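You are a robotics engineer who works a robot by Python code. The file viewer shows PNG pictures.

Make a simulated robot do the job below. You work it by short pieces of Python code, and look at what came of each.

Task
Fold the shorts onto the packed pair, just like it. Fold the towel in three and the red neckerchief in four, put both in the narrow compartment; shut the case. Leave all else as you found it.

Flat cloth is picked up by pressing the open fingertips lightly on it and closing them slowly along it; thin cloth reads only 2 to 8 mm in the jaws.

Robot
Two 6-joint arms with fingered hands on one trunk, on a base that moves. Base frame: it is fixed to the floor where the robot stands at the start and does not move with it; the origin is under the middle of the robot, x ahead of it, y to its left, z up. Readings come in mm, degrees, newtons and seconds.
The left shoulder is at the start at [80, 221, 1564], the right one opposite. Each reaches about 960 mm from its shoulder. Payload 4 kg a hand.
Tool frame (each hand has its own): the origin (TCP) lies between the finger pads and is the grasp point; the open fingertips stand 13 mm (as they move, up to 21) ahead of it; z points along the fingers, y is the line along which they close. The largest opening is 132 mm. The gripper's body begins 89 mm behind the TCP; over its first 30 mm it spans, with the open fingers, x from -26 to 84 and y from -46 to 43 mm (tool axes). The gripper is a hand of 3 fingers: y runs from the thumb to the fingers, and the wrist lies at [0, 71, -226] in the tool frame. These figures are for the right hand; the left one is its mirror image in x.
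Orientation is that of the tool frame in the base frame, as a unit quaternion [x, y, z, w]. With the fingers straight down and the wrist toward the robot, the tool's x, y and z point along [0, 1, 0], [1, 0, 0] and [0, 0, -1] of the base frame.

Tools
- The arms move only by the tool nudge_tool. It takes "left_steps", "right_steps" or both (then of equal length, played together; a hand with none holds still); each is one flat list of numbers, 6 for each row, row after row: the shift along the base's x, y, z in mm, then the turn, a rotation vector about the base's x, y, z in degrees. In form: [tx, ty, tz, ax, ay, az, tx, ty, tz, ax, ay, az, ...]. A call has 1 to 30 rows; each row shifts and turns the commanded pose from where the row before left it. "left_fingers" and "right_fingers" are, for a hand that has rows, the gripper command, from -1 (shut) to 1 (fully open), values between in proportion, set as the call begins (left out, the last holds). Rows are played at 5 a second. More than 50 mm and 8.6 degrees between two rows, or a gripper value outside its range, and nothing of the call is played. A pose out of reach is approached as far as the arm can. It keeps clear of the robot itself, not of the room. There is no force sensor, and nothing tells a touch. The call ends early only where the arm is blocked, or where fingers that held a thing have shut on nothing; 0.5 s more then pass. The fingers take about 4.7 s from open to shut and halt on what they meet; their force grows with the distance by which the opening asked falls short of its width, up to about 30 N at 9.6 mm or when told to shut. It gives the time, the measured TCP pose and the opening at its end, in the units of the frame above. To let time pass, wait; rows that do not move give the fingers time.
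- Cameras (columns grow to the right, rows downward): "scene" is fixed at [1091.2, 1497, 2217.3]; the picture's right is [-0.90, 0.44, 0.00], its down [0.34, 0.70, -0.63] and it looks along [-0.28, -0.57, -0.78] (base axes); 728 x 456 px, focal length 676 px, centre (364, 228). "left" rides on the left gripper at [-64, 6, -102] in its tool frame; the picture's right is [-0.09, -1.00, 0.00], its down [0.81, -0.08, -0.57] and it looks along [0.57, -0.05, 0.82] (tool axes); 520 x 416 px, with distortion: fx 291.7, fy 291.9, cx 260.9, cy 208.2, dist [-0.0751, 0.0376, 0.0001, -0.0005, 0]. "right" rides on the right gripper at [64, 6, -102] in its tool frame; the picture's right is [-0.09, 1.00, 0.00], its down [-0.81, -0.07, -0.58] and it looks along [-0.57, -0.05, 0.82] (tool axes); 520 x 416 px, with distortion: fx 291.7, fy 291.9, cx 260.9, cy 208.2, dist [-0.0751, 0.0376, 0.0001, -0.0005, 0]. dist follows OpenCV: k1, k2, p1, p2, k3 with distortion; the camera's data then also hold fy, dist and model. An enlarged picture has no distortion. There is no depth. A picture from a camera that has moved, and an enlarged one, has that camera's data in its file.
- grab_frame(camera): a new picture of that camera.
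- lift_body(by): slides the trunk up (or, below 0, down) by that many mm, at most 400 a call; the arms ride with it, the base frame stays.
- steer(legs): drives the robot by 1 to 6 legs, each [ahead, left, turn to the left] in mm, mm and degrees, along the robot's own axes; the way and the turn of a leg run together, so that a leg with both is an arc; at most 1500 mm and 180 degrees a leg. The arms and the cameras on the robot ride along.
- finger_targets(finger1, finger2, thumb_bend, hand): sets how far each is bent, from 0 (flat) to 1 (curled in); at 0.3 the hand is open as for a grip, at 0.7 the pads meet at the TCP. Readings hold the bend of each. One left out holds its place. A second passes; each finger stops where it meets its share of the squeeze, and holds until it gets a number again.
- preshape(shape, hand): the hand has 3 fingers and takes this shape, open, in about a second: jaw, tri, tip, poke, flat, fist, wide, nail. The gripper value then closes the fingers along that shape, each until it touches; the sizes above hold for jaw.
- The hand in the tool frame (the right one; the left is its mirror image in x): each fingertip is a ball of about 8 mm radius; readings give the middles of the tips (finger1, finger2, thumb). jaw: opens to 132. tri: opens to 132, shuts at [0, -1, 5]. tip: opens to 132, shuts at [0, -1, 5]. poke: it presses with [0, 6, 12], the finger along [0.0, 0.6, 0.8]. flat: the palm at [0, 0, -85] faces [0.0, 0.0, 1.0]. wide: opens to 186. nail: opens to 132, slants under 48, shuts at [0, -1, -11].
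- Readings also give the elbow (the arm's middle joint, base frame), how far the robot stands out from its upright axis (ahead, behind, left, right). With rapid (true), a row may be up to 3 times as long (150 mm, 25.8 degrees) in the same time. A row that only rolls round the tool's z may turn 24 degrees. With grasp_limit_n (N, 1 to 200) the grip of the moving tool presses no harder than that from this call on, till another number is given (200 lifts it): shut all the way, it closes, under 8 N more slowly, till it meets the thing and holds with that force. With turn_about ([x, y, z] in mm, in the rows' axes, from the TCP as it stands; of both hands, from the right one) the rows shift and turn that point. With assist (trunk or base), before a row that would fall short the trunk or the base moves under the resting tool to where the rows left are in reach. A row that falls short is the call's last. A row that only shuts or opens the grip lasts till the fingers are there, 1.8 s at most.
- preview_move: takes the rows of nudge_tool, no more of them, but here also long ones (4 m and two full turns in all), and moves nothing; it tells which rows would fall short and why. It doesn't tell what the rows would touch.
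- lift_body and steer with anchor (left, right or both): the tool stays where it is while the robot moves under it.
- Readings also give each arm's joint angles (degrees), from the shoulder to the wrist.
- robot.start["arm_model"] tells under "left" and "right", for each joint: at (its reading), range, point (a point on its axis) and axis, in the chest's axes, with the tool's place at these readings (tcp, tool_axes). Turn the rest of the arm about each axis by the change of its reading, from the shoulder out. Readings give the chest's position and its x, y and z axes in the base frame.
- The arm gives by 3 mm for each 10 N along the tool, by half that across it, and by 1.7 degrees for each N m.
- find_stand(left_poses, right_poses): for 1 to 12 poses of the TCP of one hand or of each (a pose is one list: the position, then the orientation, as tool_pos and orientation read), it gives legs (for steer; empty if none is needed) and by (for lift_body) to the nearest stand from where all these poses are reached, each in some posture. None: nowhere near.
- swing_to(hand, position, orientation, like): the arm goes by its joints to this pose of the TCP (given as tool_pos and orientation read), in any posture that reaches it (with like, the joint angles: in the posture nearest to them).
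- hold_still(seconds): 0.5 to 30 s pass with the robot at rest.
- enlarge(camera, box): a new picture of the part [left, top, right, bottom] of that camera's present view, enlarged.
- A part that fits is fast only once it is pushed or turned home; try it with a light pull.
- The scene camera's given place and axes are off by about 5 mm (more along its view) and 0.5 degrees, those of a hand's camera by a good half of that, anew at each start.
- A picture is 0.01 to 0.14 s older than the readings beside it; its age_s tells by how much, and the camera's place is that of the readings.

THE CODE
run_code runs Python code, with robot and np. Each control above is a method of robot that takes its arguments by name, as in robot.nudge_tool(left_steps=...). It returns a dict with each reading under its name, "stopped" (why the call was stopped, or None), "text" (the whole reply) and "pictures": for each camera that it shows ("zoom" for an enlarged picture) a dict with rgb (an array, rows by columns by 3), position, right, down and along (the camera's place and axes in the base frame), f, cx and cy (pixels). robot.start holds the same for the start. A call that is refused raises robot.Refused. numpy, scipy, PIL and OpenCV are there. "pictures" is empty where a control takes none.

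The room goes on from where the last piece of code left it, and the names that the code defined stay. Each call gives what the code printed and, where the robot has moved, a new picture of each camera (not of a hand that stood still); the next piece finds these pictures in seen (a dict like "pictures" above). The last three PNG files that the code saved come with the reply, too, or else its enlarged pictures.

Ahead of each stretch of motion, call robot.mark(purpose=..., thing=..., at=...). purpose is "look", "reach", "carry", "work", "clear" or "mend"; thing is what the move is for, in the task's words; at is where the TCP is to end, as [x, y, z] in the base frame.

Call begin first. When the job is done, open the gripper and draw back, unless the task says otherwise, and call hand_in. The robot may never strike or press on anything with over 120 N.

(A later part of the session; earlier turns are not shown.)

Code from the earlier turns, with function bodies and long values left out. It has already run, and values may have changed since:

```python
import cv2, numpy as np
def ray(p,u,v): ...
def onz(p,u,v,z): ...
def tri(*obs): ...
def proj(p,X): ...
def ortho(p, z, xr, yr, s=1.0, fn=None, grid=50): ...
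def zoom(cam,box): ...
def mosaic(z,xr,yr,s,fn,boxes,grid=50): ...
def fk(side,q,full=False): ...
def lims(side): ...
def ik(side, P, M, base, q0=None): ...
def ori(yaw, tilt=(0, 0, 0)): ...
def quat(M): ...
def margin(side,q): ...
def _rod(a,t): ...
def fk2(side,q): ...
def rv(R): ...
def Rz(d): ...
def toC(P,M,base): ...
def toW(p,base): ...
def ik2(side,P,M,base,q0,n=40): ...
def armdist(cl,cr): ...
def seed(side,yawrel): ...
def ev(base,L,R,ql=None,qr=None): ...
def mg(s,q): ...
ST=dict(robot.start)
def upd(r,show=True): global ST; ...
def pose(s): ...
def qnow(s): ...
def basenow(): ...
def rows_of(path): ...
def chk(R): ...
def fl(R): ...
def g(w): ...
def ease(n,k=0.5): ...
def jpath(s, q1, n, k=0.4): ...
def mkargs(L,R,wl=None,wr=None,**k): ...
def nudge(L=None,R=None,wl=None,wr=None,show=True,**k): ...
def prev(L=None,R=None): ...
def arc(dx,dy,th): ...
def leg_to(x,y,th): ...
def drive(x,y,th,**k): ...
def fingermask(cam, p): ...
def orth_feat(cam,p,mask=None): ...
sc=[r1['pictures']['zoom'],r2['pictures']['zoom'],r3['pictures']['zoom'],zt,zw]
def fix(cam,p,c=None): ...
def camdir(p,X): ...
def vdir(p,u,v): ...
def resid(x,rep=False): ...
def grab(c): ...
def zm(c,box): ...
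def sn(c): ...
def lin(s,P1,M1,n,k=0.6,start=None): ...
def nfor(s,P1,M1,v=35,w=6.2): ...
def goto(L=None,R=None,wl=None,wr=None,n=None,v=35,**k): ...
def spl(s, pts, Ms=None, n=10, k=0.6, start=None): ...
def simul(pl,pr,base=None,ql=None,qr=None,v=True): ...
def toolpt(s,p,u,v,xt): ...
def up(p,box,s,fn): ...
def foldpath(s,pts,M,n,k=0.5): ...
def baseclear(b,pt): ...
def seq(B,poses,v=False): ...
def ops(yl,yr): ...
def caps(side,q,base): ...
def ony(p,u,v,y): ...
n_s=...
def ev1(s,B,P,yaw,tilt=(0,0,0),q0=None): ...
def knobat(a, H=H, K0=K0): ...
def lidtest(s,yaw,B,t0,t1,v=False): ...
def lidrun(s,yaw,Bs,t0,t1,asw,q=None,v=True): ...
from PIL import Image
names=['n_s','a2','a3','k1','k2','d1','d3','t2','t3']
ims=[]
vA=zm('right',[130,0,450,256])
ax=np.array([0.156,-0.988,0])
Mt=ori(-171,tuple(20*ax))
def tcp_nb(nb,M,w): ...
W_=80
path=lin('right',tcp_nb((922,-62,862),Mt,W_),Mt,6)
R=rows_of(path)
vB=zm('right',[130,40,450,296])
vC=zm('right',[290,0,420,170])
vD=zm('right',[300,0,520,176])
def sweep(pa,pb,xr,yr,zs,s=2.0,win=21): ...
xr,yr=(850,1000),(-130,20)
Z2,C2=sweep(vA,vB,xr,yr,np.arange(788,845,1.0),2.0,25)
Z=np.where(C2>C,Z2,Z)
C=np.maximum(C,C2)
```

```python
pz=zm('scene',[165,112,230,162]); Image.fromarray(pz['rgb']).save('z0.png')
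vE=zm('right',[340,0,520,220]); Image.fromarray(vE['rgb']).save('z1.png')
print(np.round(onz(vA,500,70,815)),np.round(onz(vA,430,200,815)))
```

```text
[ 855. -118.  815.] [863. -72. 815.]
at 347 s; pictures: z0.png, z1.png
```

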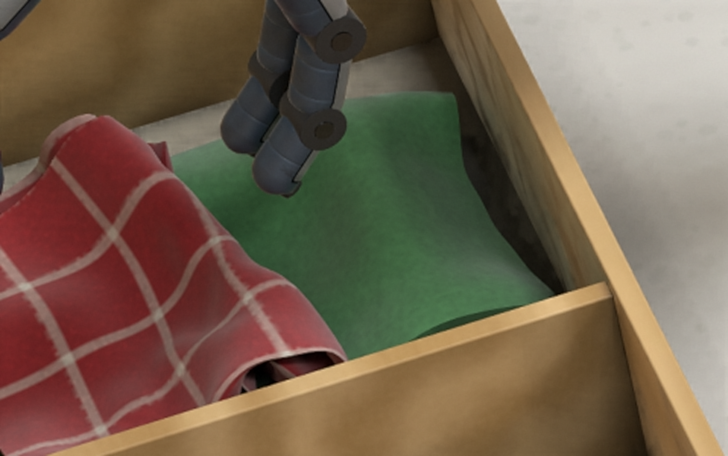

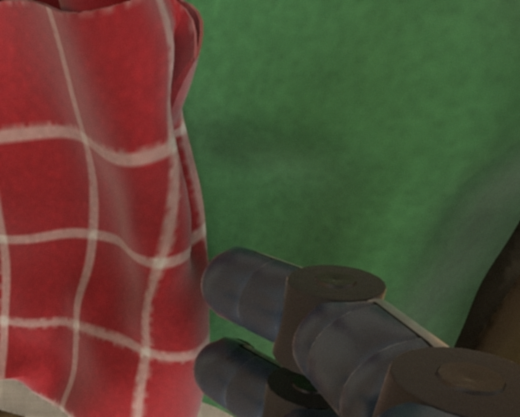

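```python
pts=[tcp_nb(nb,Mt,W_) for nb in [(931,-61,843),(942,-59,830),(954,-57,820),(965,-55,813)]]
path=spl('right',pts,Mt,n=11,k=0.5)
R=rows_of(path); print(chk(R))
nudge(R=R)
pz=zm('scene',[130,115,205,175]); Image.fromarray(pz['rgb']).save('z0.png')
```

```text
(np.float64(7.704557429349084), np.float64(0.014942706203041022))
t 349.8 stopped None base [429.9, 202.8, -19.7] chest z 1475.9
  left [1241.9, 132.6, 1349.2] w 48.8 q [-10.2, 57.5, 0.0, 80.2, -48.8, -93.9, -125.9] tips [[-12.9, 32.3, 4.4], [11.6, 31.3, 4.8], [-0.4, -32.3, 4.0]]
  right [1007.3, -47.9, 834.3] w 80.3 q [-14.9, 9.7, 0.0, 71.6, 29.4, -24.9, 145.9] tips [[10.5, 47.7, 5.3], [-11.9, 48.0, 5.1], [-0.2, -48.3, 4.8]]
at 350 s; pictures: scene, right, z0.png
```

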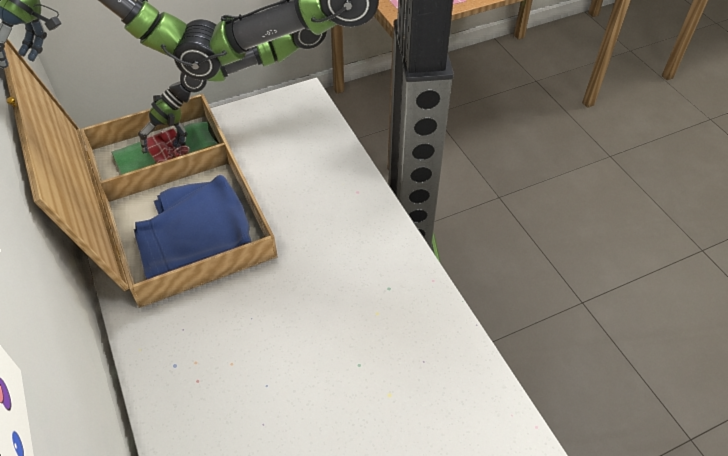

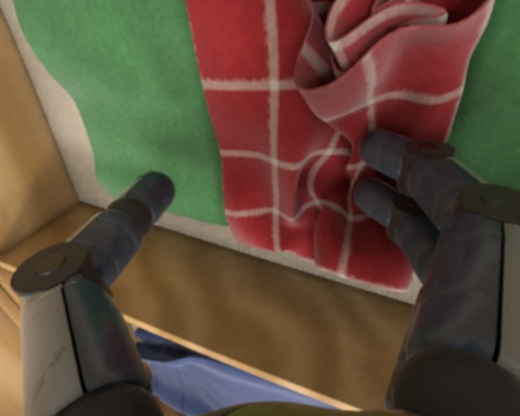

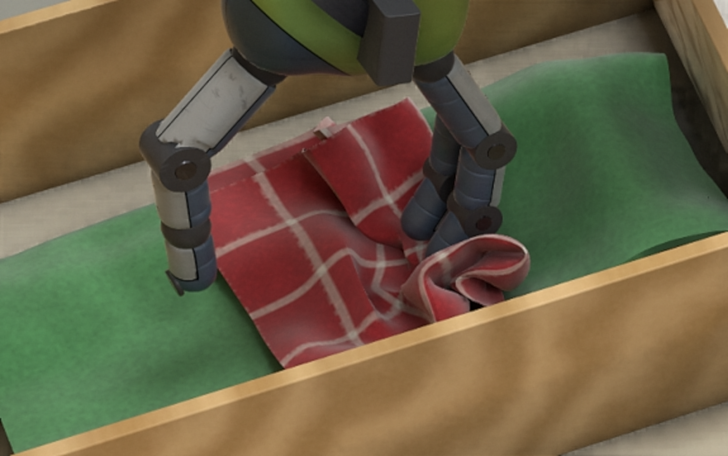

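```python
path=lin('right',tcp_nb((930,-60.5,812),Mt,W_),Mt,9,k=0.5)
R=rows_of(path); print(chk(R))
nudge(R=R)
pz=zm('scene',[130,115,205,175]); Image.fromarray(pz['rgb']).save('z0.png')
```

```text
(np.float64(4.82913673761835), np.float64(0.014810672553977968))
t 352.3 stopped None base [429.9, 202.8, -19.7] chest z 1475.9
  left [1242.3, 132.7, 1349.0] w 48.8 q [-10.2, 57.5, 0.0, 80.2, -48.8, -93.9, -125.9] tips [[-12.9, 32.3, 4.4], [11.6, 31.3, 4.8], [-0.4, -32.3, 4.0]]
  right [974.4, -53.5, 833.4] w 80.6 q [-13.7, 4.3, 0.0, 78.1, 30.3, -26.2, 144.6] tips [[12.0, 47.0, 5.9], [-11.9, 48.0, 5.1], [-0.2, -48.3, 4.8]]
at 353 s; pictures: scene, right, z0.png
```

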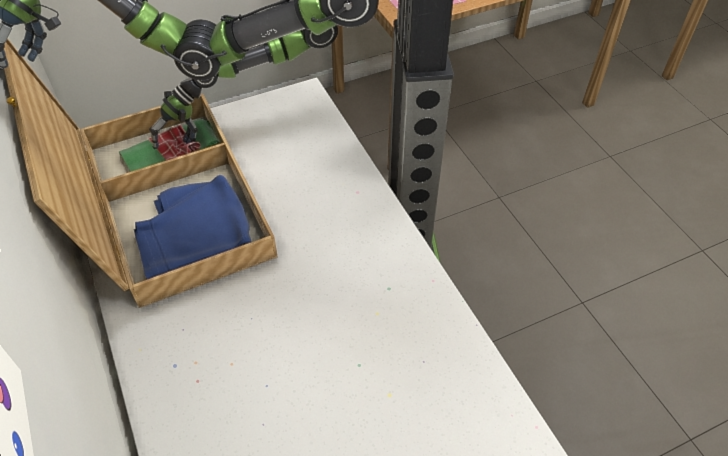

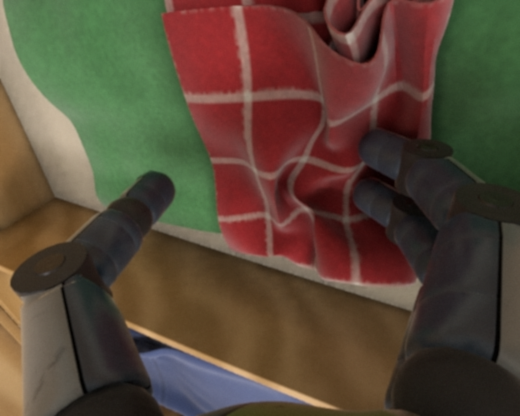

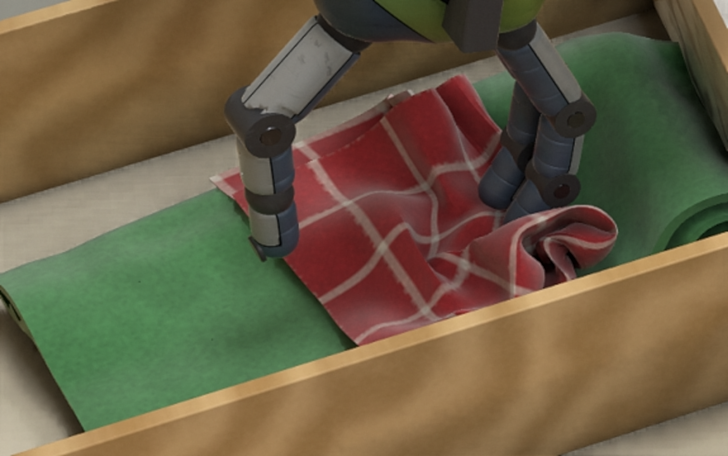

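```python
p1=lin('right',tcp_nb((966,-56,812),Mt,W_),Mt,9,k=0.8)
p2=lin('right',tcp_nb((962,-58,872),Mt,W_),Mt,6,k=0.8,start=p1[-1])
R=rows_of(p1+p2[1:]); print(chk(R))
nudge(R=R)
pz=zm('scene',[105,112,230,190]); Image.fromarray(pz['rgb']).save('z0.png')
pz2=zm('scene',[135,118,200,168]); Image.fromarray(pz2['rgb']).save('z1.png')
pr=zm('right',[130,0,470,272]); Image.fromarray(pr['rgb']).save('z2.png')
```

```text
(np.float64(13.593157723644001), np.float64(0.01684085085771578))
t 356.0 stopped None base [429.9, 202.8, -19.7] chest z 1475.9
  left [1242.3, 132.4, 1349.1] w 48.8 q [-10.2, 57.5, 0.0, 80.2, -48.8, -93.9, -125.9] tips [[-12.9, 32.3, 4.4], [11.6, 31.3, 4.8], [-0.4, -32.3, 4.0]]
  right [1003.8, -51.7, 891.0] w 80.3 q [-14.3, 7.4, 0.0, 84.1, 22.6, -34.1, 153.7] tips [[12.0, 47.0, 5.9], [-12.2, 48.2, 6.0], [-0.2, -48.3, 4.8]]
at 356 s; pictures: scene, right, z0.png, z1.png, z2.png
```

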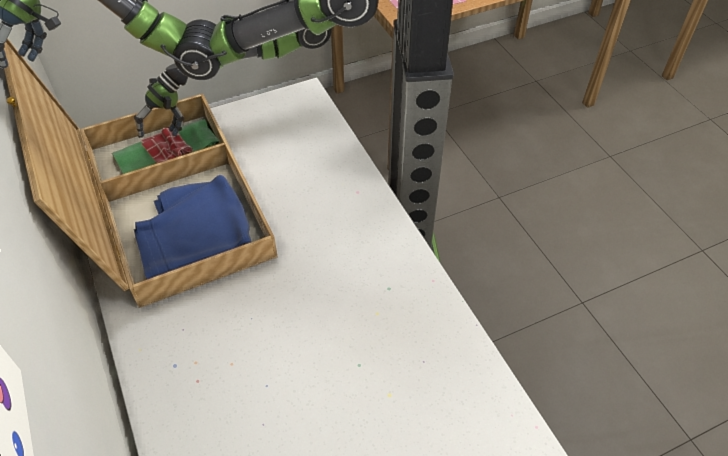

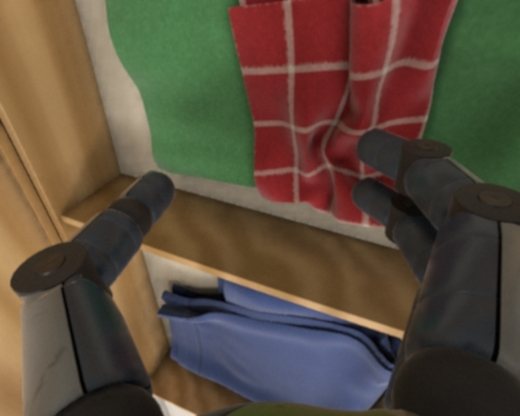

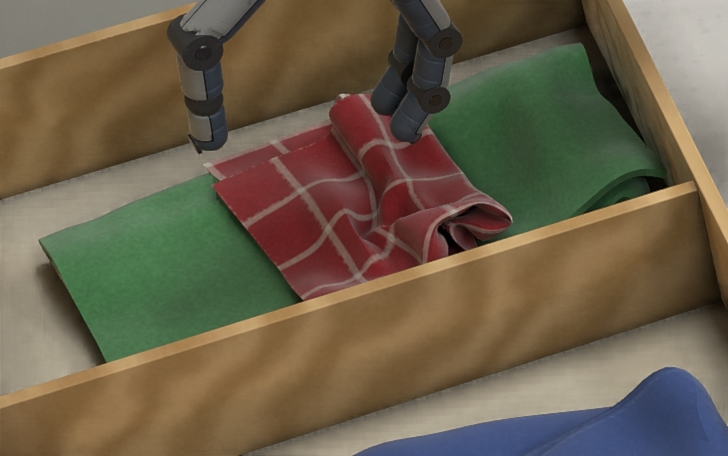

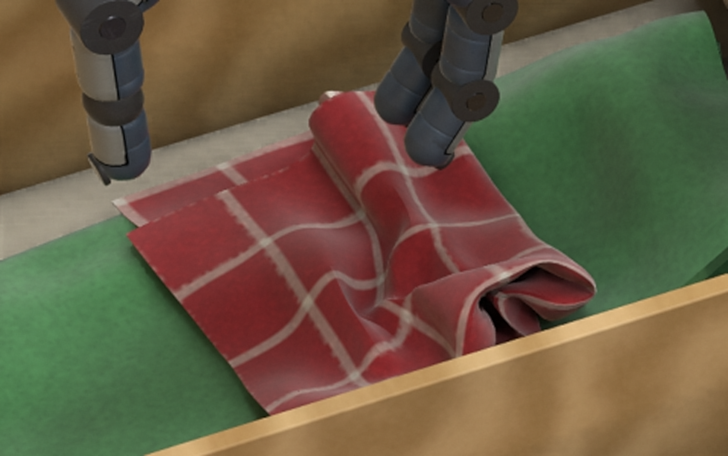

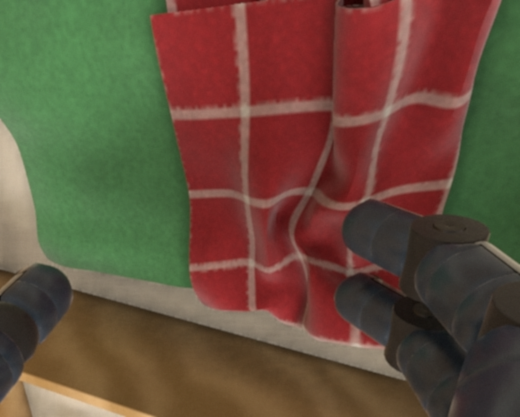

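```python
pz3=zm('scene',[160,122,198,162]); Image.fromarray(pz3['rgb']).save('z1.png')
pr3=zm('right',[310,0,480,240]); Image.fromarray(pr3['rgb']).save('z2.png')
for a,b in [((268,240),(244,111)),((358,215),(333,107)),((405,165),(388,112)),((467,152),(471,94)),((517,217),(448,185)),((436,226),(370,198)),((381,282),(311,191)),((326,272),(248,201)),((180,295),(172,114)),((232,362),(189,193)),((270,408),(190,268)),((355,376),(252,264)),((128,233),(151,15)),((225,192),(240,5)),((462,272),(349,271)),((400,328),(301,256))]:
    X,e=tri((pz2,*a),(pr,*b)); print(a,b,X.round(),e)
ortho(pz,800,(830,1200),(-180,60),2.0,'o1.png');
```

```text
(268, 240) (244, 111) [1016.  -82.  816.] [1.7, 1.7]
(358, 215) (333, 107) [985. -87. 811.] [0.9, 0.9]
(405, 165) (388, 112) [966. -90. 822.] [1.3, 1.3]
(467, 152) (471, 94) [944. -97. 814.] [0.1, 0.1]
(517, 217) (448, 185) [938. -66. 808.] [0.7, 0.7]
(436, 226) (370, 198) [964. -60. 820.] [0.6, 0.6]
(381, 282) (311, 191) [986. -55. 809.] [0.7, 0.7]
(326, 272) (248, 201) [1005.  -51.  824.] [4.1, 4.1]
(180, 295) (172, 114) [1047.  -76.  811.] [1.5, 1.5]
(232, 362) (189, 193) [1040.  -42.  807.] [1.4, 1.4]
(270, 408) (190, 268) [1034.   -8.  815.] [1.4, 1.4]
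(355, 376) (252, 264) [1005.  -15.  810.] [0.9, 0.9]
(128, 233) (151, 15) [1055. -109.  813.] [1.4, 1.4]
(225, 192) (240, 5) [1022. -114.  813.] [1.5, 1.5]
(462, 272) (349, 271) [963. -31. 825.] [1.0, 1.0]
(400, 328) (301, 256) [985. -27. 813.] [0.7, 0.7]
at 356 s; pictures: z1.png, z2.png, o1.png
```

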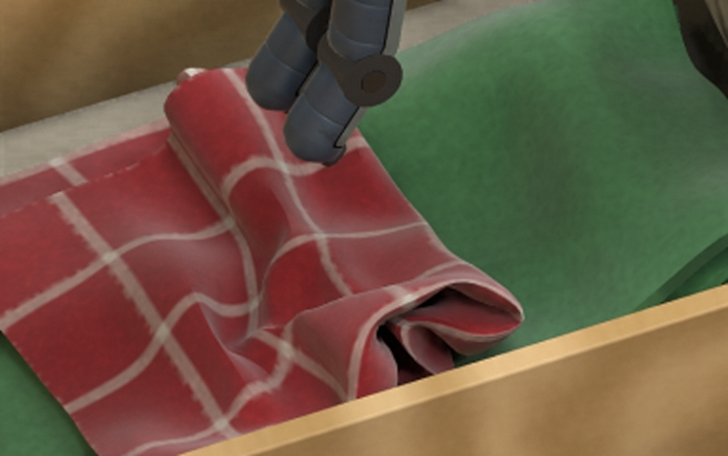

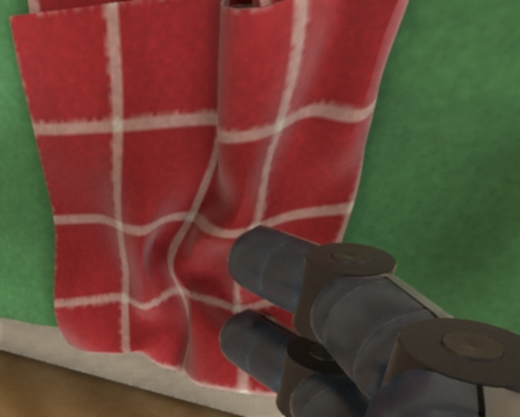

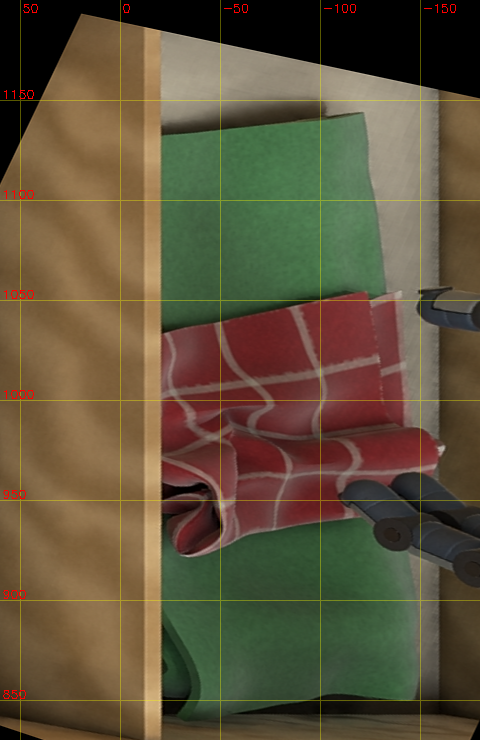

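```python
c=onz(n_s,n_s['rgb'].shape[1]*0.43,n_s['rgb'].shape[0]*0.55,785); print(c)
a=ortho(n_s,785,(c[0]-120,c[0]+120),(c[1]-120,c[1]+120),2.5,None,20)
ims=[a]
for i,p_ in enumerate(sc):
    print(i,p_['rgb'].shape,p_['f'],onz(p_,364,228,780).round())
Image.fromarray(a).save('u1.png')
Image.fromarray(np.vstack([np.hstack([cv2.resize(np.ascontiguousarray(q['rgb']),(480,300)) for q in row]) for row in ([sc[0],sc[1],sc[2]],[sc[3],sc[4],robot.start['pictures']['scene']])])).save('u2.png')
```

```text
[650.3 283.8 785. ]
0 (456, 728, 3) 1027.9 [813.  85. 780.]
1 (456, 728, 3) 1541.9 [642. 213. 780.]
2 (456, 728, 3) 1427.7 [685. 804. 780.]
3 (456, 728, 3) 3426.5 [663. 392. 780.]
4 (456, 728, 3) 3212.3 [957. 842. 780.]
at 356 s; pictures: u1.png, u2.png
```

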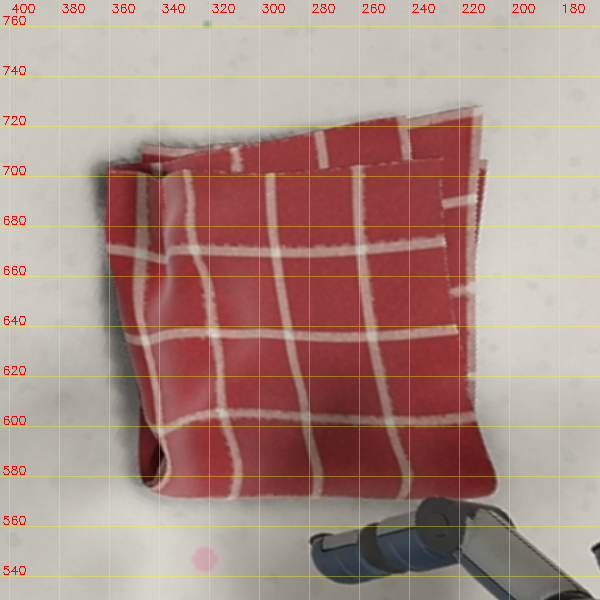

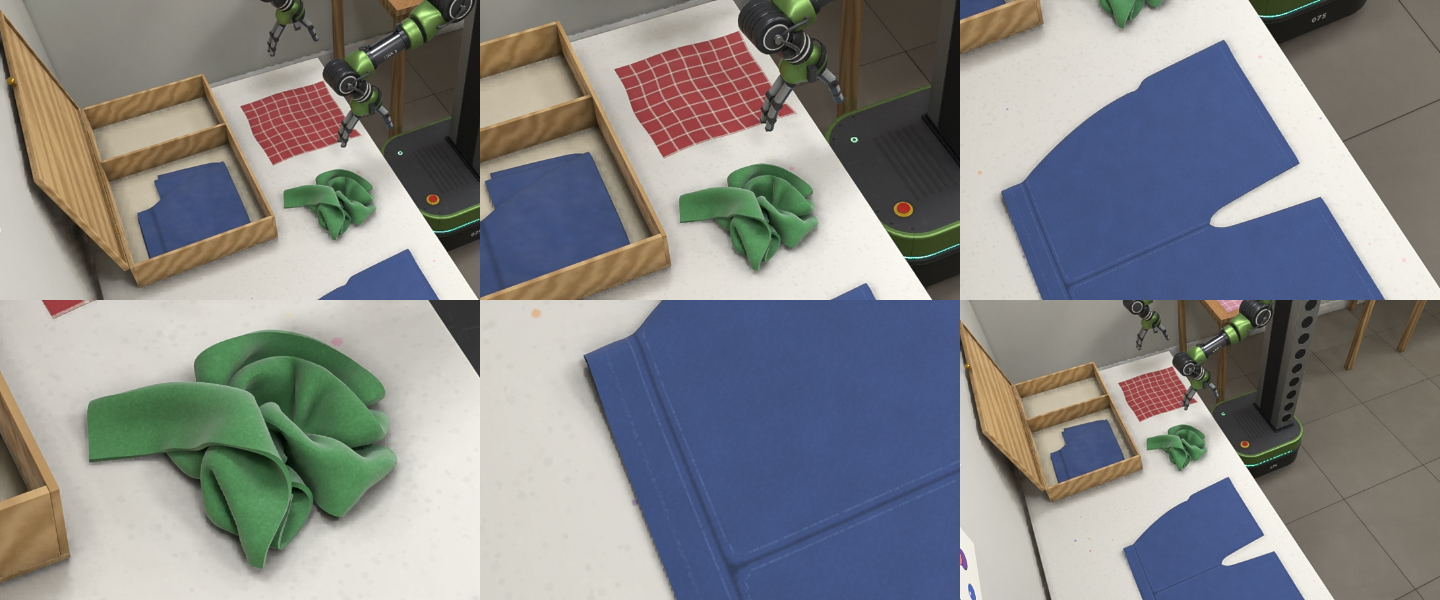

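```python
pz4=zm('scene',[182,114,228,156]); Image.fromarray(pz4['rgb']).save('z1.png')
pr4=zm('right',[20,0,280,208]); Image.fromarray(pr4['rgb']).save('z2.png')
for t in (12,16,20):
    M_=ori(-171,tuple(t*ax))
    for nb in [(1078,-58,801),(1110,-58,801)]:
        P=tcp_nb(nb,M_,0); print(t,P.round(),end=' '); simul(None,lin('right',P,M_,8))
```

```text
12 [1085.  -57.  807.] err 0.1 gap 228 margins [1.0e+09 1.2e+01] end q [ -10.2   57.5   80.2  -48.8  -93.9 -125.9] [-15.2  34.8  30.4  37.5 -17.5 135.4]
12 [1117.  -57.  807.] err 15.8 gap 196 margins [ 1.e+09 -6.e+00] end q [ -10.2   57.5   80.2  -48.8  -93.9 -125.9] [-15.5  43.1  15.4  56.9 -11.6 115.5]
16 [1084.  -57.  808.] err 0.1 gap 241 margins [1.0e+09 1.7e+01] end q [ -10.2   57.5   80.2  -48.8  -93.9 -125.9] [-14.9  31.3  35.1  45.9 -16.  127.4]
16 [1116.  -57.  808.] err 9.3 gap 200 margins [ 1.e+09 -6.e+00] end q [ -10.2   57.5   80.2  -48.8  -93.9 -125.9] [-15.3  43.7  12.1  88.9 -10.9  83.5]
20 [1084.  -57.  808.] err 0.1 gap 252 margins [1.0e+09 1.9e+01] end q [ -10.2   57.5   80.2  -48.8  -93.9 -125.9] [-14.5  28.6  38.   59.  -14.4 114.6]
20 [1116.  -57.  808.] err 5.3 gap 205 margins [ 1.e+09 -6.e+00] end q [ -10.2   57.5   80.2  -48.8  -93.9 -125.9] [-14.9  42.6  12.1 111.1 -12.7  61.4]
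at 356 s; pictures: z1.png, z2.png
```

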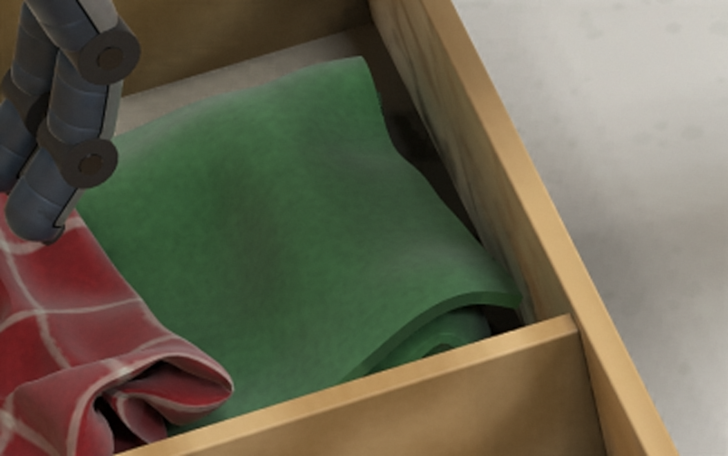

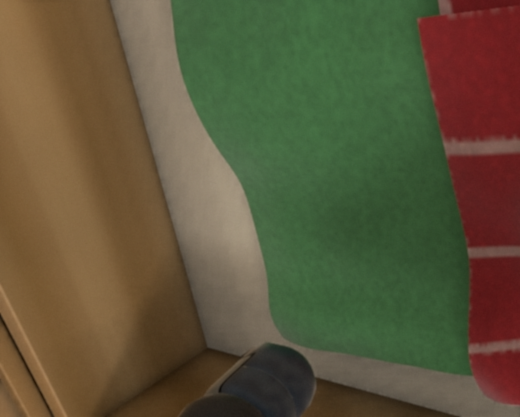

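```python
Mr=ori(-170)
robot.mark(purpose='mend',thing='red neckerchief',at=[937,-61,818])
path=spl('right',[(965,-57,880),(937,-61,852)],Mr,n=11,k=0.6)
simul(None,path); R=rows_of(path); print(chk(R))
nudge(R=R,wr=21)
pr5=zm('right',[150,20,400,220]); Image.fromarray(pr5['rgb']).save('z2.png')
pz5=zm('scene',[155,120,205,165]); Image.fromarray(pz5['rgb']).save('z1.png')
ortho(pr5,810,(890,1000),(-110,0),5,'o1.png',grid=10);
```

```text
err 0.1 gap 250 margins [1.0e+09 1.1e+01] end q [ -10.2   57.5   80.2  -48.8  -93.9 -125.9] [-14.4   8.8  81.7  12.4 -52.3 160.5]
(np.float64(9.189890437722697), np.float64(2.372914476740188))
t 358.9 stopped None base [429.9, 202.8, -19.7] chest z 1475.9
  left [1242.3, 132.5, 1349.0] w 48.8 q [-10.2, 57.5, 0.0, 80.2, -48.8, -93.9, -125.9] tips [[-12.9, 32.3, 4.4], [11.6, 31.3, 4.8], [-0.4, -32.3, 4.0]]
  right [937.0, -60.9, 852.3] w 21.4 q [-14.7, 8.2, 0.0, 83.0, 11.9, -52.5, 160.9] tips [[12.2, 18.0, 5.6], [-11.8, 17.7, 5.1], [0.0, -19.0, 4.4]]
at 359 s; pictures: scene, right, z2.png, z1.png, o1.png
```

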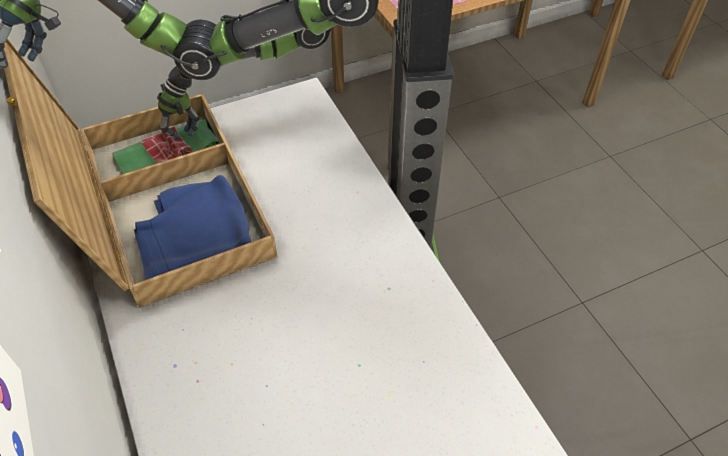

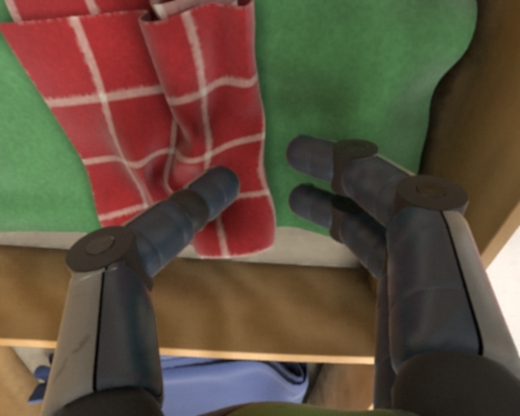

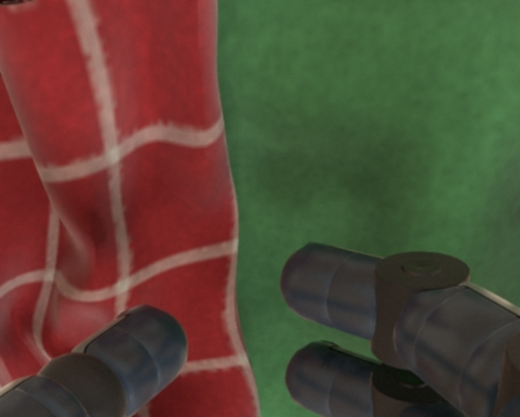

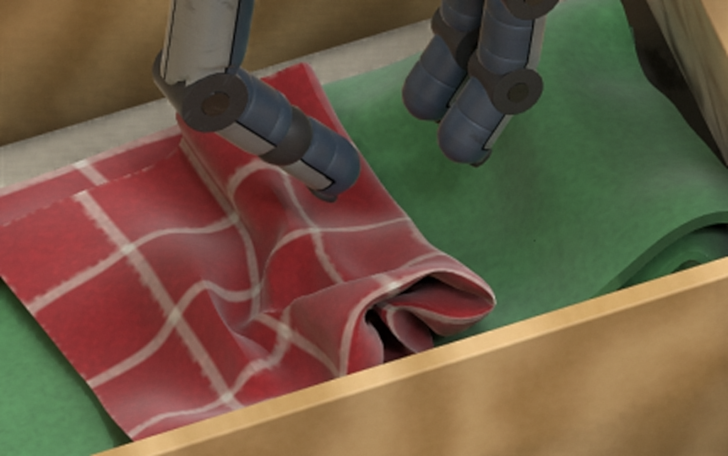

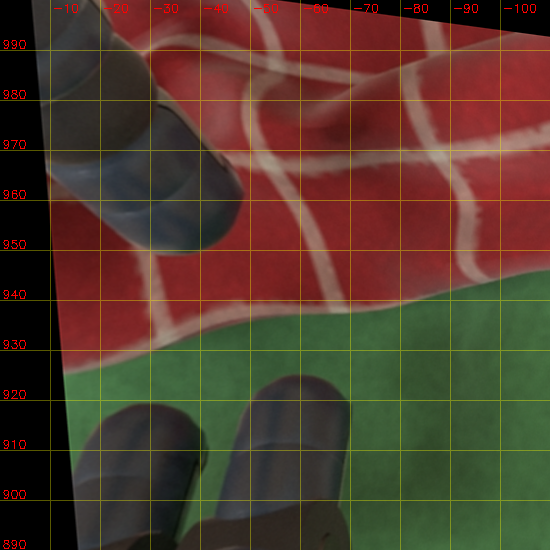

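```python
nudge(R=rows_of(lin('right',(936.5,-61,817.5),Mr,5,k=0.8)))
pr5=zm('right',[170,80,390,256]); Image.fromarray(pr5['rgb']).save('z2.png')
pz5=zm('scene',[160,126,205,166]); Image.fromarray(pz5['rgb']).save('z1.png')
```

```text
t 360.4 stopped None base [429.9, 202.8, -19.7] chest z 1476.0
  left [1242.1, 132.6, 1349.2] w 48.8 q [-10.2, 57.5, 0.0, 80.2, -48.8, -93.9, -125.9] tips [[-12.9, 32.3, 4.4], [11.6, 31.3, 4.8], [-0.4, -32.3, 4.0]]
  right [936.6, -60.9, 818.6] w 21.4 q [-14.7, 8.9, 0.0, 76.4, 13.0, -46.7, 159.2] tips [[12.2, 18.0, 5.6], [-11.8, 17.7, 5.1], [0.0, -19.0, 4.4]]
at 360 s; pictures: scene, right, z2.png, z1.png
```

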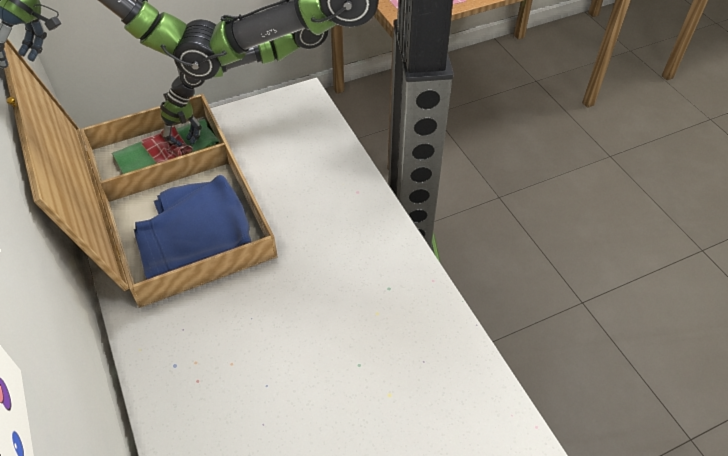

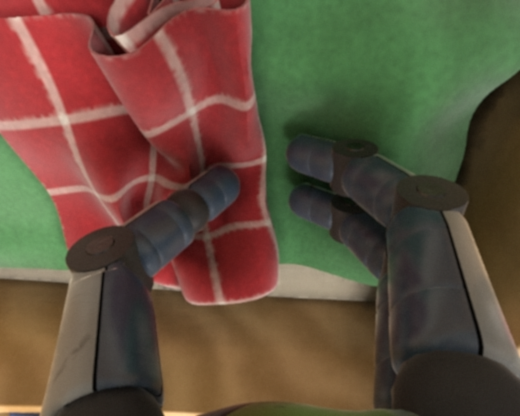

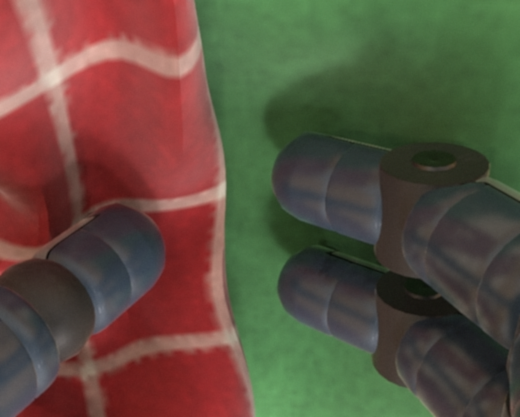

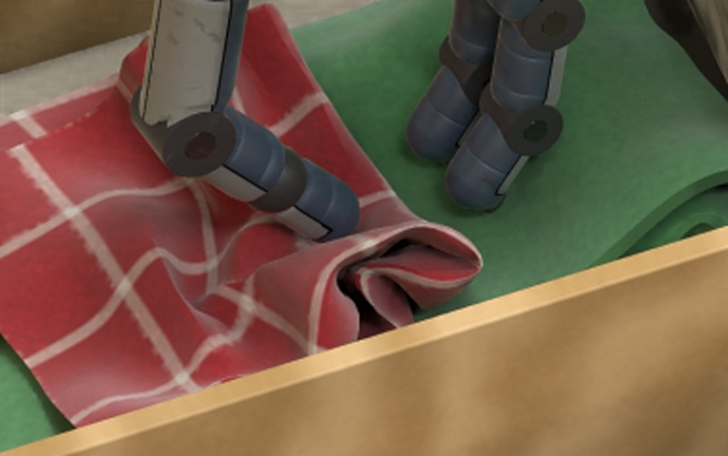

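```python
for a,b in [((389,191),(224,190)),((322,97),(197,52)),((252,134),(53,80)),((424,226),(234,338))]:
    X,e=tri((pz5,*a),(pr5,*b)); print(a,b,X.round(1),e)
P,M_=pose('right')
for t in ST['right_fingertips']: print((P+M_@np.array(t)).round(1))
Z,C=sweep(pr5,vB,(880,960),(-110,-30),np.arange(790,830,1.0),3.0,31)
Z2,C2=sweep(pr5,pr,(880,960),(-110,-30),np.arange(790,830,1.0),3.0,31)
for x in range(950,885,-8):
    print(x,*['%4d/%1d '%(Z2[int((960-x)*3),int((-30-y)*3)],max(0,int(10*C2[int((960-x)*3),int((-30-y)*3)]))) for y in range(-40,-105,-10)])
```

```text
(389, 191) (224, 190) [936.9 -66.8 803.6] [0.4, 0.4]
(322, 97) (197, 52) [944.1 -95.4 816. ] [0.3, 0.3]
(252, 134) (53, 80) [965.4 -89.2 816.6] [1.2, 1.2]
(424, 226) (234, 338) [932.9 -38.8 813.9] [0.2, 0.2]
[921. -76. 813.]
[917.1 -52.4 813.4]
[955.3 -57.6 814.2]
950  810/0   790/3   794/4   805/3   809/2   817/5   790/0 
942  790/3   821/1   800/5   805/7   806/6   812/5   829/0 
934  817/1   824/1   807/7   805/8   806/6   810/3   790/0 
926  814/1   811/0   801/2   821/2   795/2   790/0   790/0 
918  802/2   828/3   804/0   790/0   790/0   790/0   790/0 
910  798/3   790/0   790/0   790/0   790/0   790/0   790/0 
902  790/0   790/0   790/0   790/0   790/0   790/0   790/0 
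894  790/0   790/0   790/0   790/0   790/0   790/0   790/0 
886  790/0   790/0   790/0   790/0   790/0   790/0   790/0
at 360 s; pictures: none, as the robot has not moved
```

```python
M4=ori(-170,tuple(4*ax))
th=np.array([0,-19,4.4])
def tcp_th(T,M): return np.array(T,float)-M@th
P0,M0_=pose('right'); T0=P0+M0_@th
p1=lin('right',tcp_th(T0+[1,0,-1.5],M4),M4,2,k=0.3)
p2=lin('right',tcp_th(T0+[27,0,-1.5],M4),M4,7,k=0.7,start=p1[-1])
R=rows_of(p1+p2[1:]); print(chk(R))
nudge(R=R)
pr5=zm('right',[170,80,390,256]); Image.fromarray(pr5['rgb']).save('z2.png')
pz5=zm('scene',[105,112,230,190]); Image.fromarray(pz5['rgb']).save('z1.png')
```

```text
(np.float64(4.987755102040865), np.float64(1.9272373958292672))
t 362.6 stopped None base [429.9, 202.8, -19.7] chest z 1475.9
  left [1242.0, 132.6, 1349.2] w 48.8 q [-10.2, 57.5, 0.0, 80.2, -48.8, -93.9, -125.9] tips [[-12.9, 32.3, 4.4], [11.6, 31.3, 4.8], [-0.4, -32.3, 4.0]]
  right [962.3, -61.2, 815.2] w 22.5 q [-14.3, 11.3, 0.0, 71.9, 16.1, -41.3, 156.5] tips [[12.1, 19.3, 5.8], [-11.8, 17.7, 5.1], [-0.1, -19.9, 3.1]]
at 363 s; pictures: scene, right, z2.png, z1.png
```

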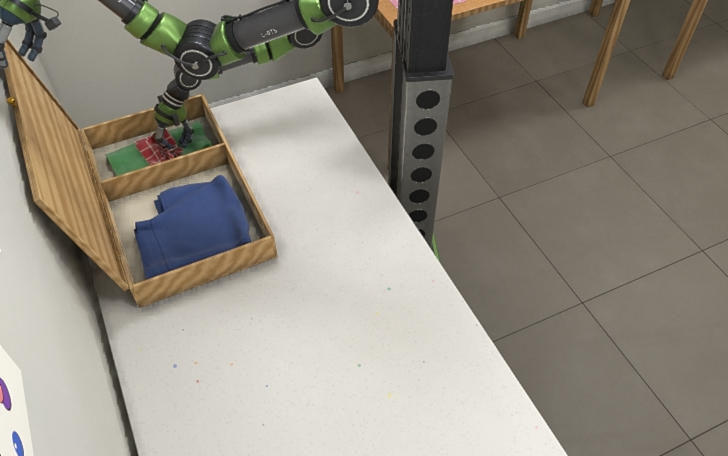

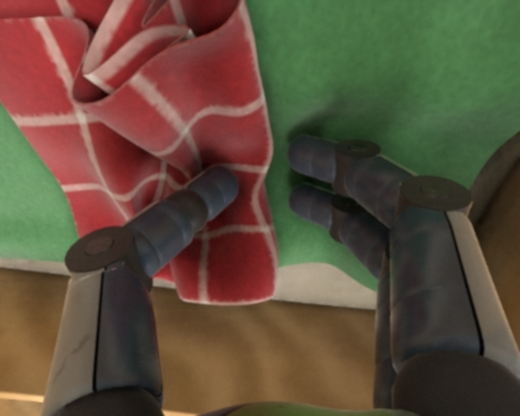

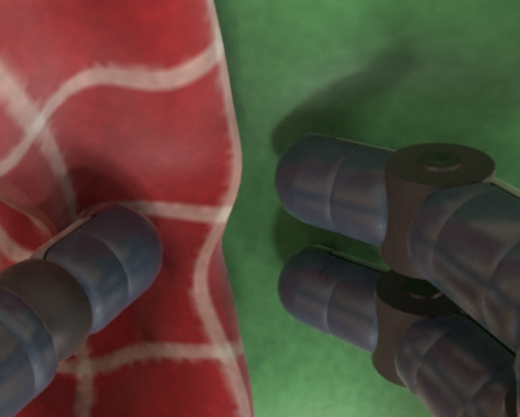

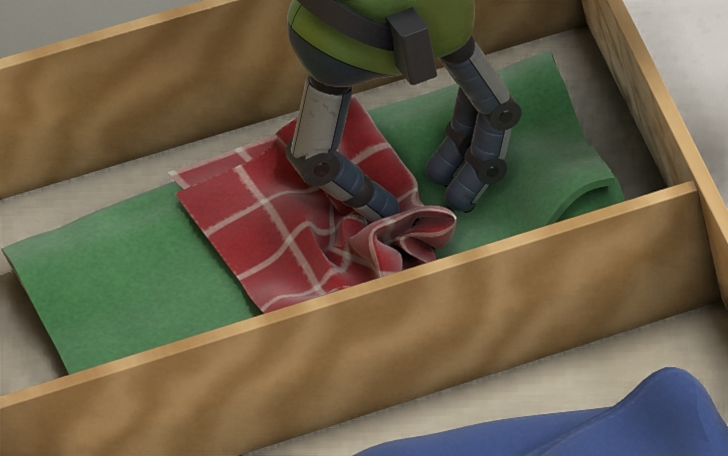

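```python
R=np.array([[2,0.3,0,0,0,0],[2.5,0.4,0,0,0,0],[2.5,0.4,0,0,0,0],[1,0.2,0,0,0,0],[0,0,0,0,0,0],[0,0,0,0,0,0],[0,0,0,0,0,0],[0,0,4,0,0,0],[1,0,8,0,0,0],[1,0,10,0,0,0],[1,0,8,0,0,0]],float)
a=mkargs(None,R); a['right_fingers']=-1
upd(robot.nudge_tool(**a),True)
pr5=zm('right',[170,80,390,256]); Image.fromarray(pr5['rgb']).save('z2.png')
pz5=zm('scene',[130,112,215,180]); Image.fromarray(pz5['rgb']).save('z1.png')
```

```text
t 365.4 stopped None base [429.9, 202.8, -19.7] chest z 1475.9
  left [1242.4, 132.4, 1349.0] w 48.8 q [-10.2, 57.5, 0.0, 80.3, -48.8, -93.9, -125.9] tips [[-12.9, 32.3, 4.4], [11.6, 31.3, 4.8], [-0.4, -32.3, 4.0]]
  right [974.0, -59.6, 844.2] w 0.0 q [-14.7, 12.2, 0.0, 75.6, 14.5, -45.7, 158.8] tips [[12.0, 5.0, 5.1], [-12.2, 4.7, 4.7], [-0.2, -4.9, 3.0]]
at 365 s; pictures: scene, right, z2.png, z1.png
```

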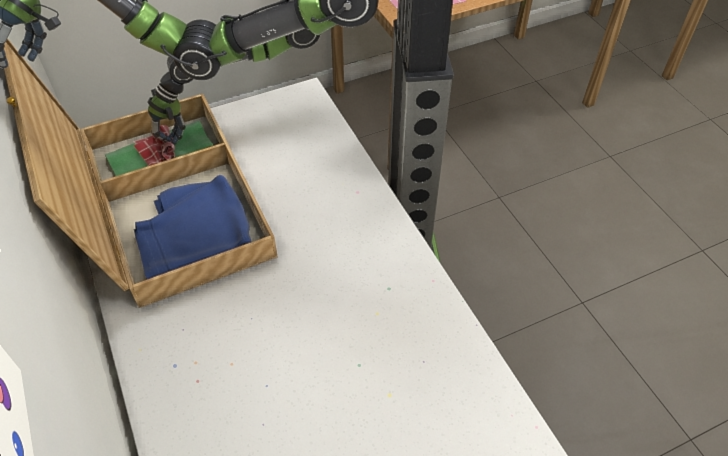

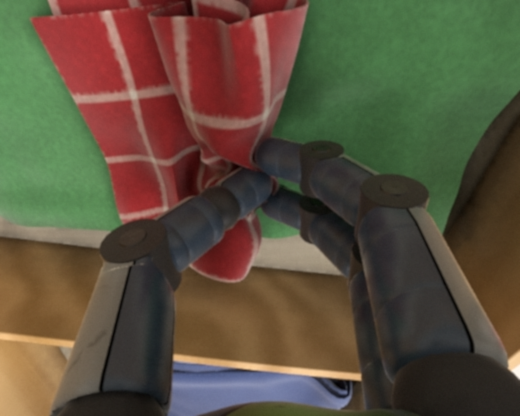

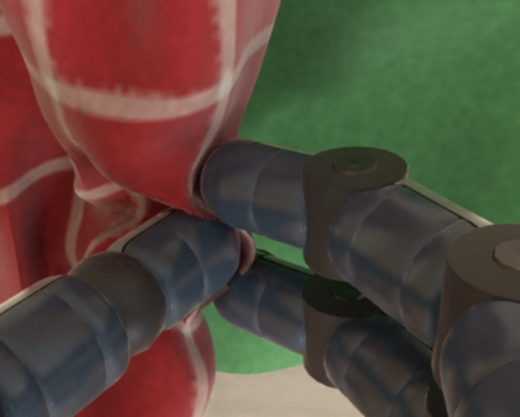

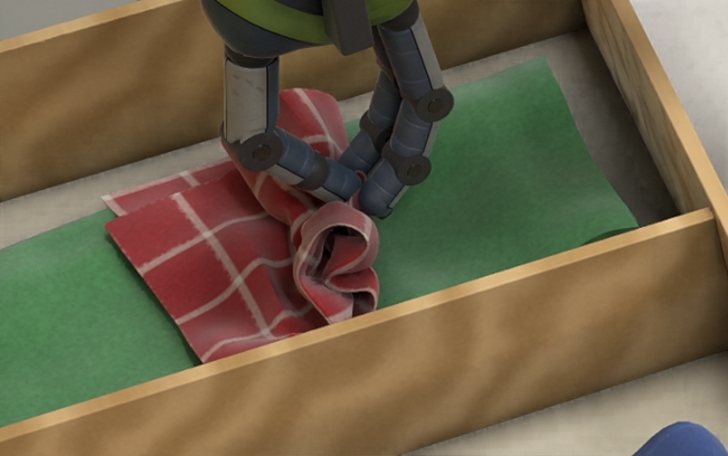

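```python
path=spl('right',[(985,-59,875),(1000,-58,912)],ori(-170,tuple(8*ax)),n=8,k=0.6)
R=rows_of(path); print(chk(R))
nudge(R=R)
pr5=zm('right',[100,0,390,290]); Image.fromarray(pr5['rgb']).save('z2.png')
pz5=zm('scene',[120,105,205,180]); Image.fromarray(pz5['rgb']).save('z1.png')
```

```text
(np.float64(11.633311616894389), np.float64(0.6565969020463029))
t 367.5 stopped None base [429.9, 202.8, -19.7] chest z 1475.9
  left [1242.2, 132.5, 1349.1] w 48.8 q [-10.2, 57.5, 0.0, 80.3, -48.8, -93.9, -125.9] tips [[-12.9, 32.3, 4.4], [11.6, 31.3, 4.8], [-0.4, -32.3, 4.0]]
  right [999.7, -57.9, 912.8] w 0.0 q [-14.7, 13.3, 0.0, 84.5, 14.1, -51.6, 160.9] tips [[12.0, 5.0, 5.1], [-12.2, 4.7, 4.7], [-0.2, -4.9, 3.0]]
at 368 s; pictures: scene, right, z2.png, z1.png
```

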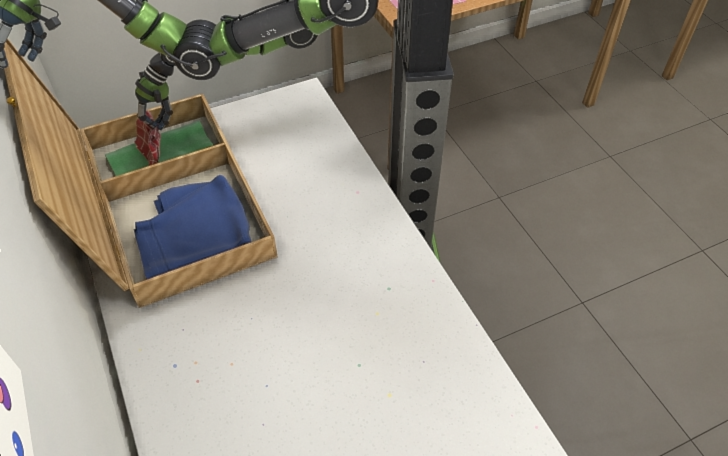

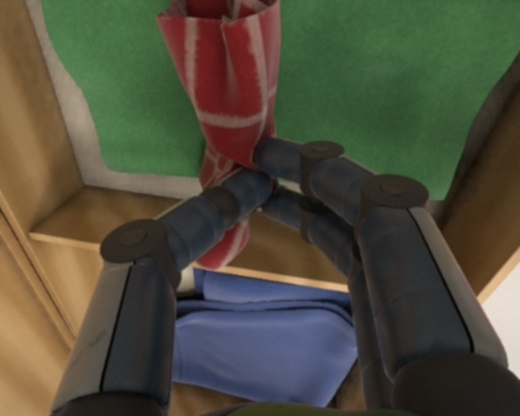

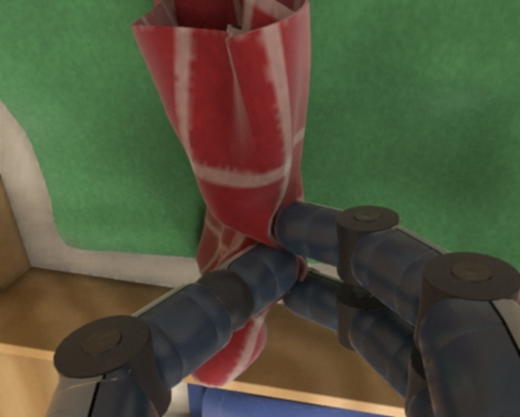

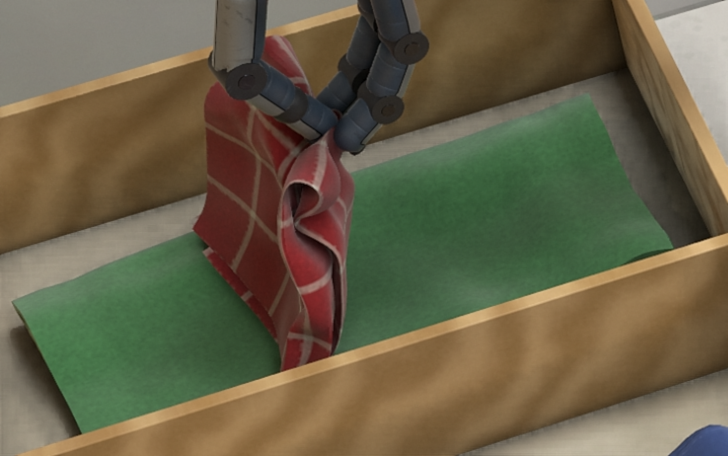

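```python
pz6=zm('scene',[125,120,175,168]); Image.fromarray(pz6['rgb']).save('z1.png')
pr6=zm('right',[140,0,320,144]); Image.fromarray(pr6['rgb']).save('z2.png')
pr7=zm('right',[170,130,330,280]); Image.fromarray(pr7['rgb']).save('z3.png')
for uv in [(193,228),(203,253),(280,370),(13,300),(590,93),(675,248)]: print(uv,onz(pz5,*uv,802).round())
```

```text
(193, 228) [1072. -134.  802.]
(203, 253) [1072. -115.  802.]
(280, 370) [1058.  -19.  802.]
(13, 300) [1163. -122.  802.]
(590, 93) [ 866. -146.  802.]
(675, 248) [862. -19. 802.]
at 368 s; pictures: z1.png, z2.png, z3.png
```

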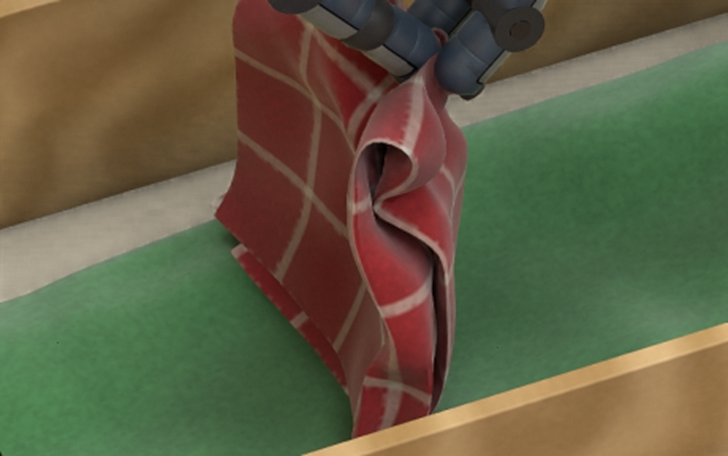

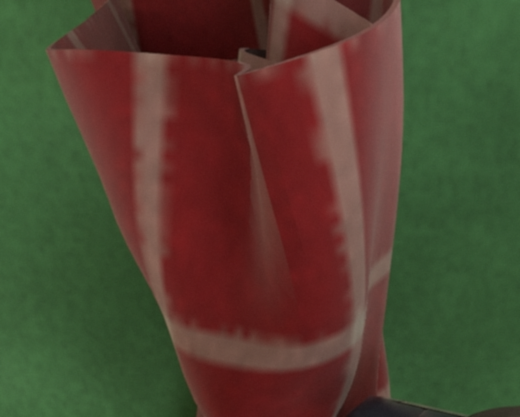

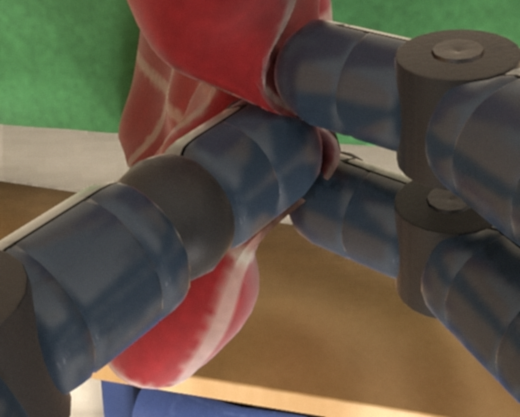

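```python
robot.mark(purpose='mend',thing='red neckerchief',at=[920,-63,822])
path=spl('right',[(968,-60,886),(938,-62,852),(920,-63,822)],ori(-170,tuple(8*ax)),n=11,k=0.6)
simul(None,path); R=rows_of(path); print(chk(R))
nudge(R=R)
pr5=zm('right',[60,0,390,290]); Image.fromarray(pr5['rgb']).save('z2.png')
pz5=zm('scene',[130,115,215,178]); Image.fromarray(pz5['rgb']).save('z1.png')
```

```text
err 0.1 gap 228 margins [1.0e+09 1.1e+01] end q [ -10.2   57.5   80.3  -48.8  -93.9 -125.9] [-12.8   2.4  82.5  19.5 -39.9 153.2]
(np.float64(14.423391585354956), np.float64(0.024704088370030894))
t 370.4 stopped None base [429.9, 202.8, -19.7] chest z 1475.9
  left [1242.2, 132.4, 1349.0] w 48.8 q [-10.2, 57.5, 0.0, 80.2, -48.8, -93.9, -125.9] tips [[-12.9, 32.3, 4.4], [11.6, 31.3, 4.8], [-0.4, -32.3, 4.0]]
  right [920.5, -63.5, 822.4] w 0.0 q [-12.8, 2.1, 0.0, 83.4, 19.4, -40.3, 153.5] tips [[12.0, 5.0, 5.1], [-12.2, 4.7, 4.7], [-0.2, -4.9, 3.0]]
at 370 s; pictures: scene, right, z2.png, z1.png
```

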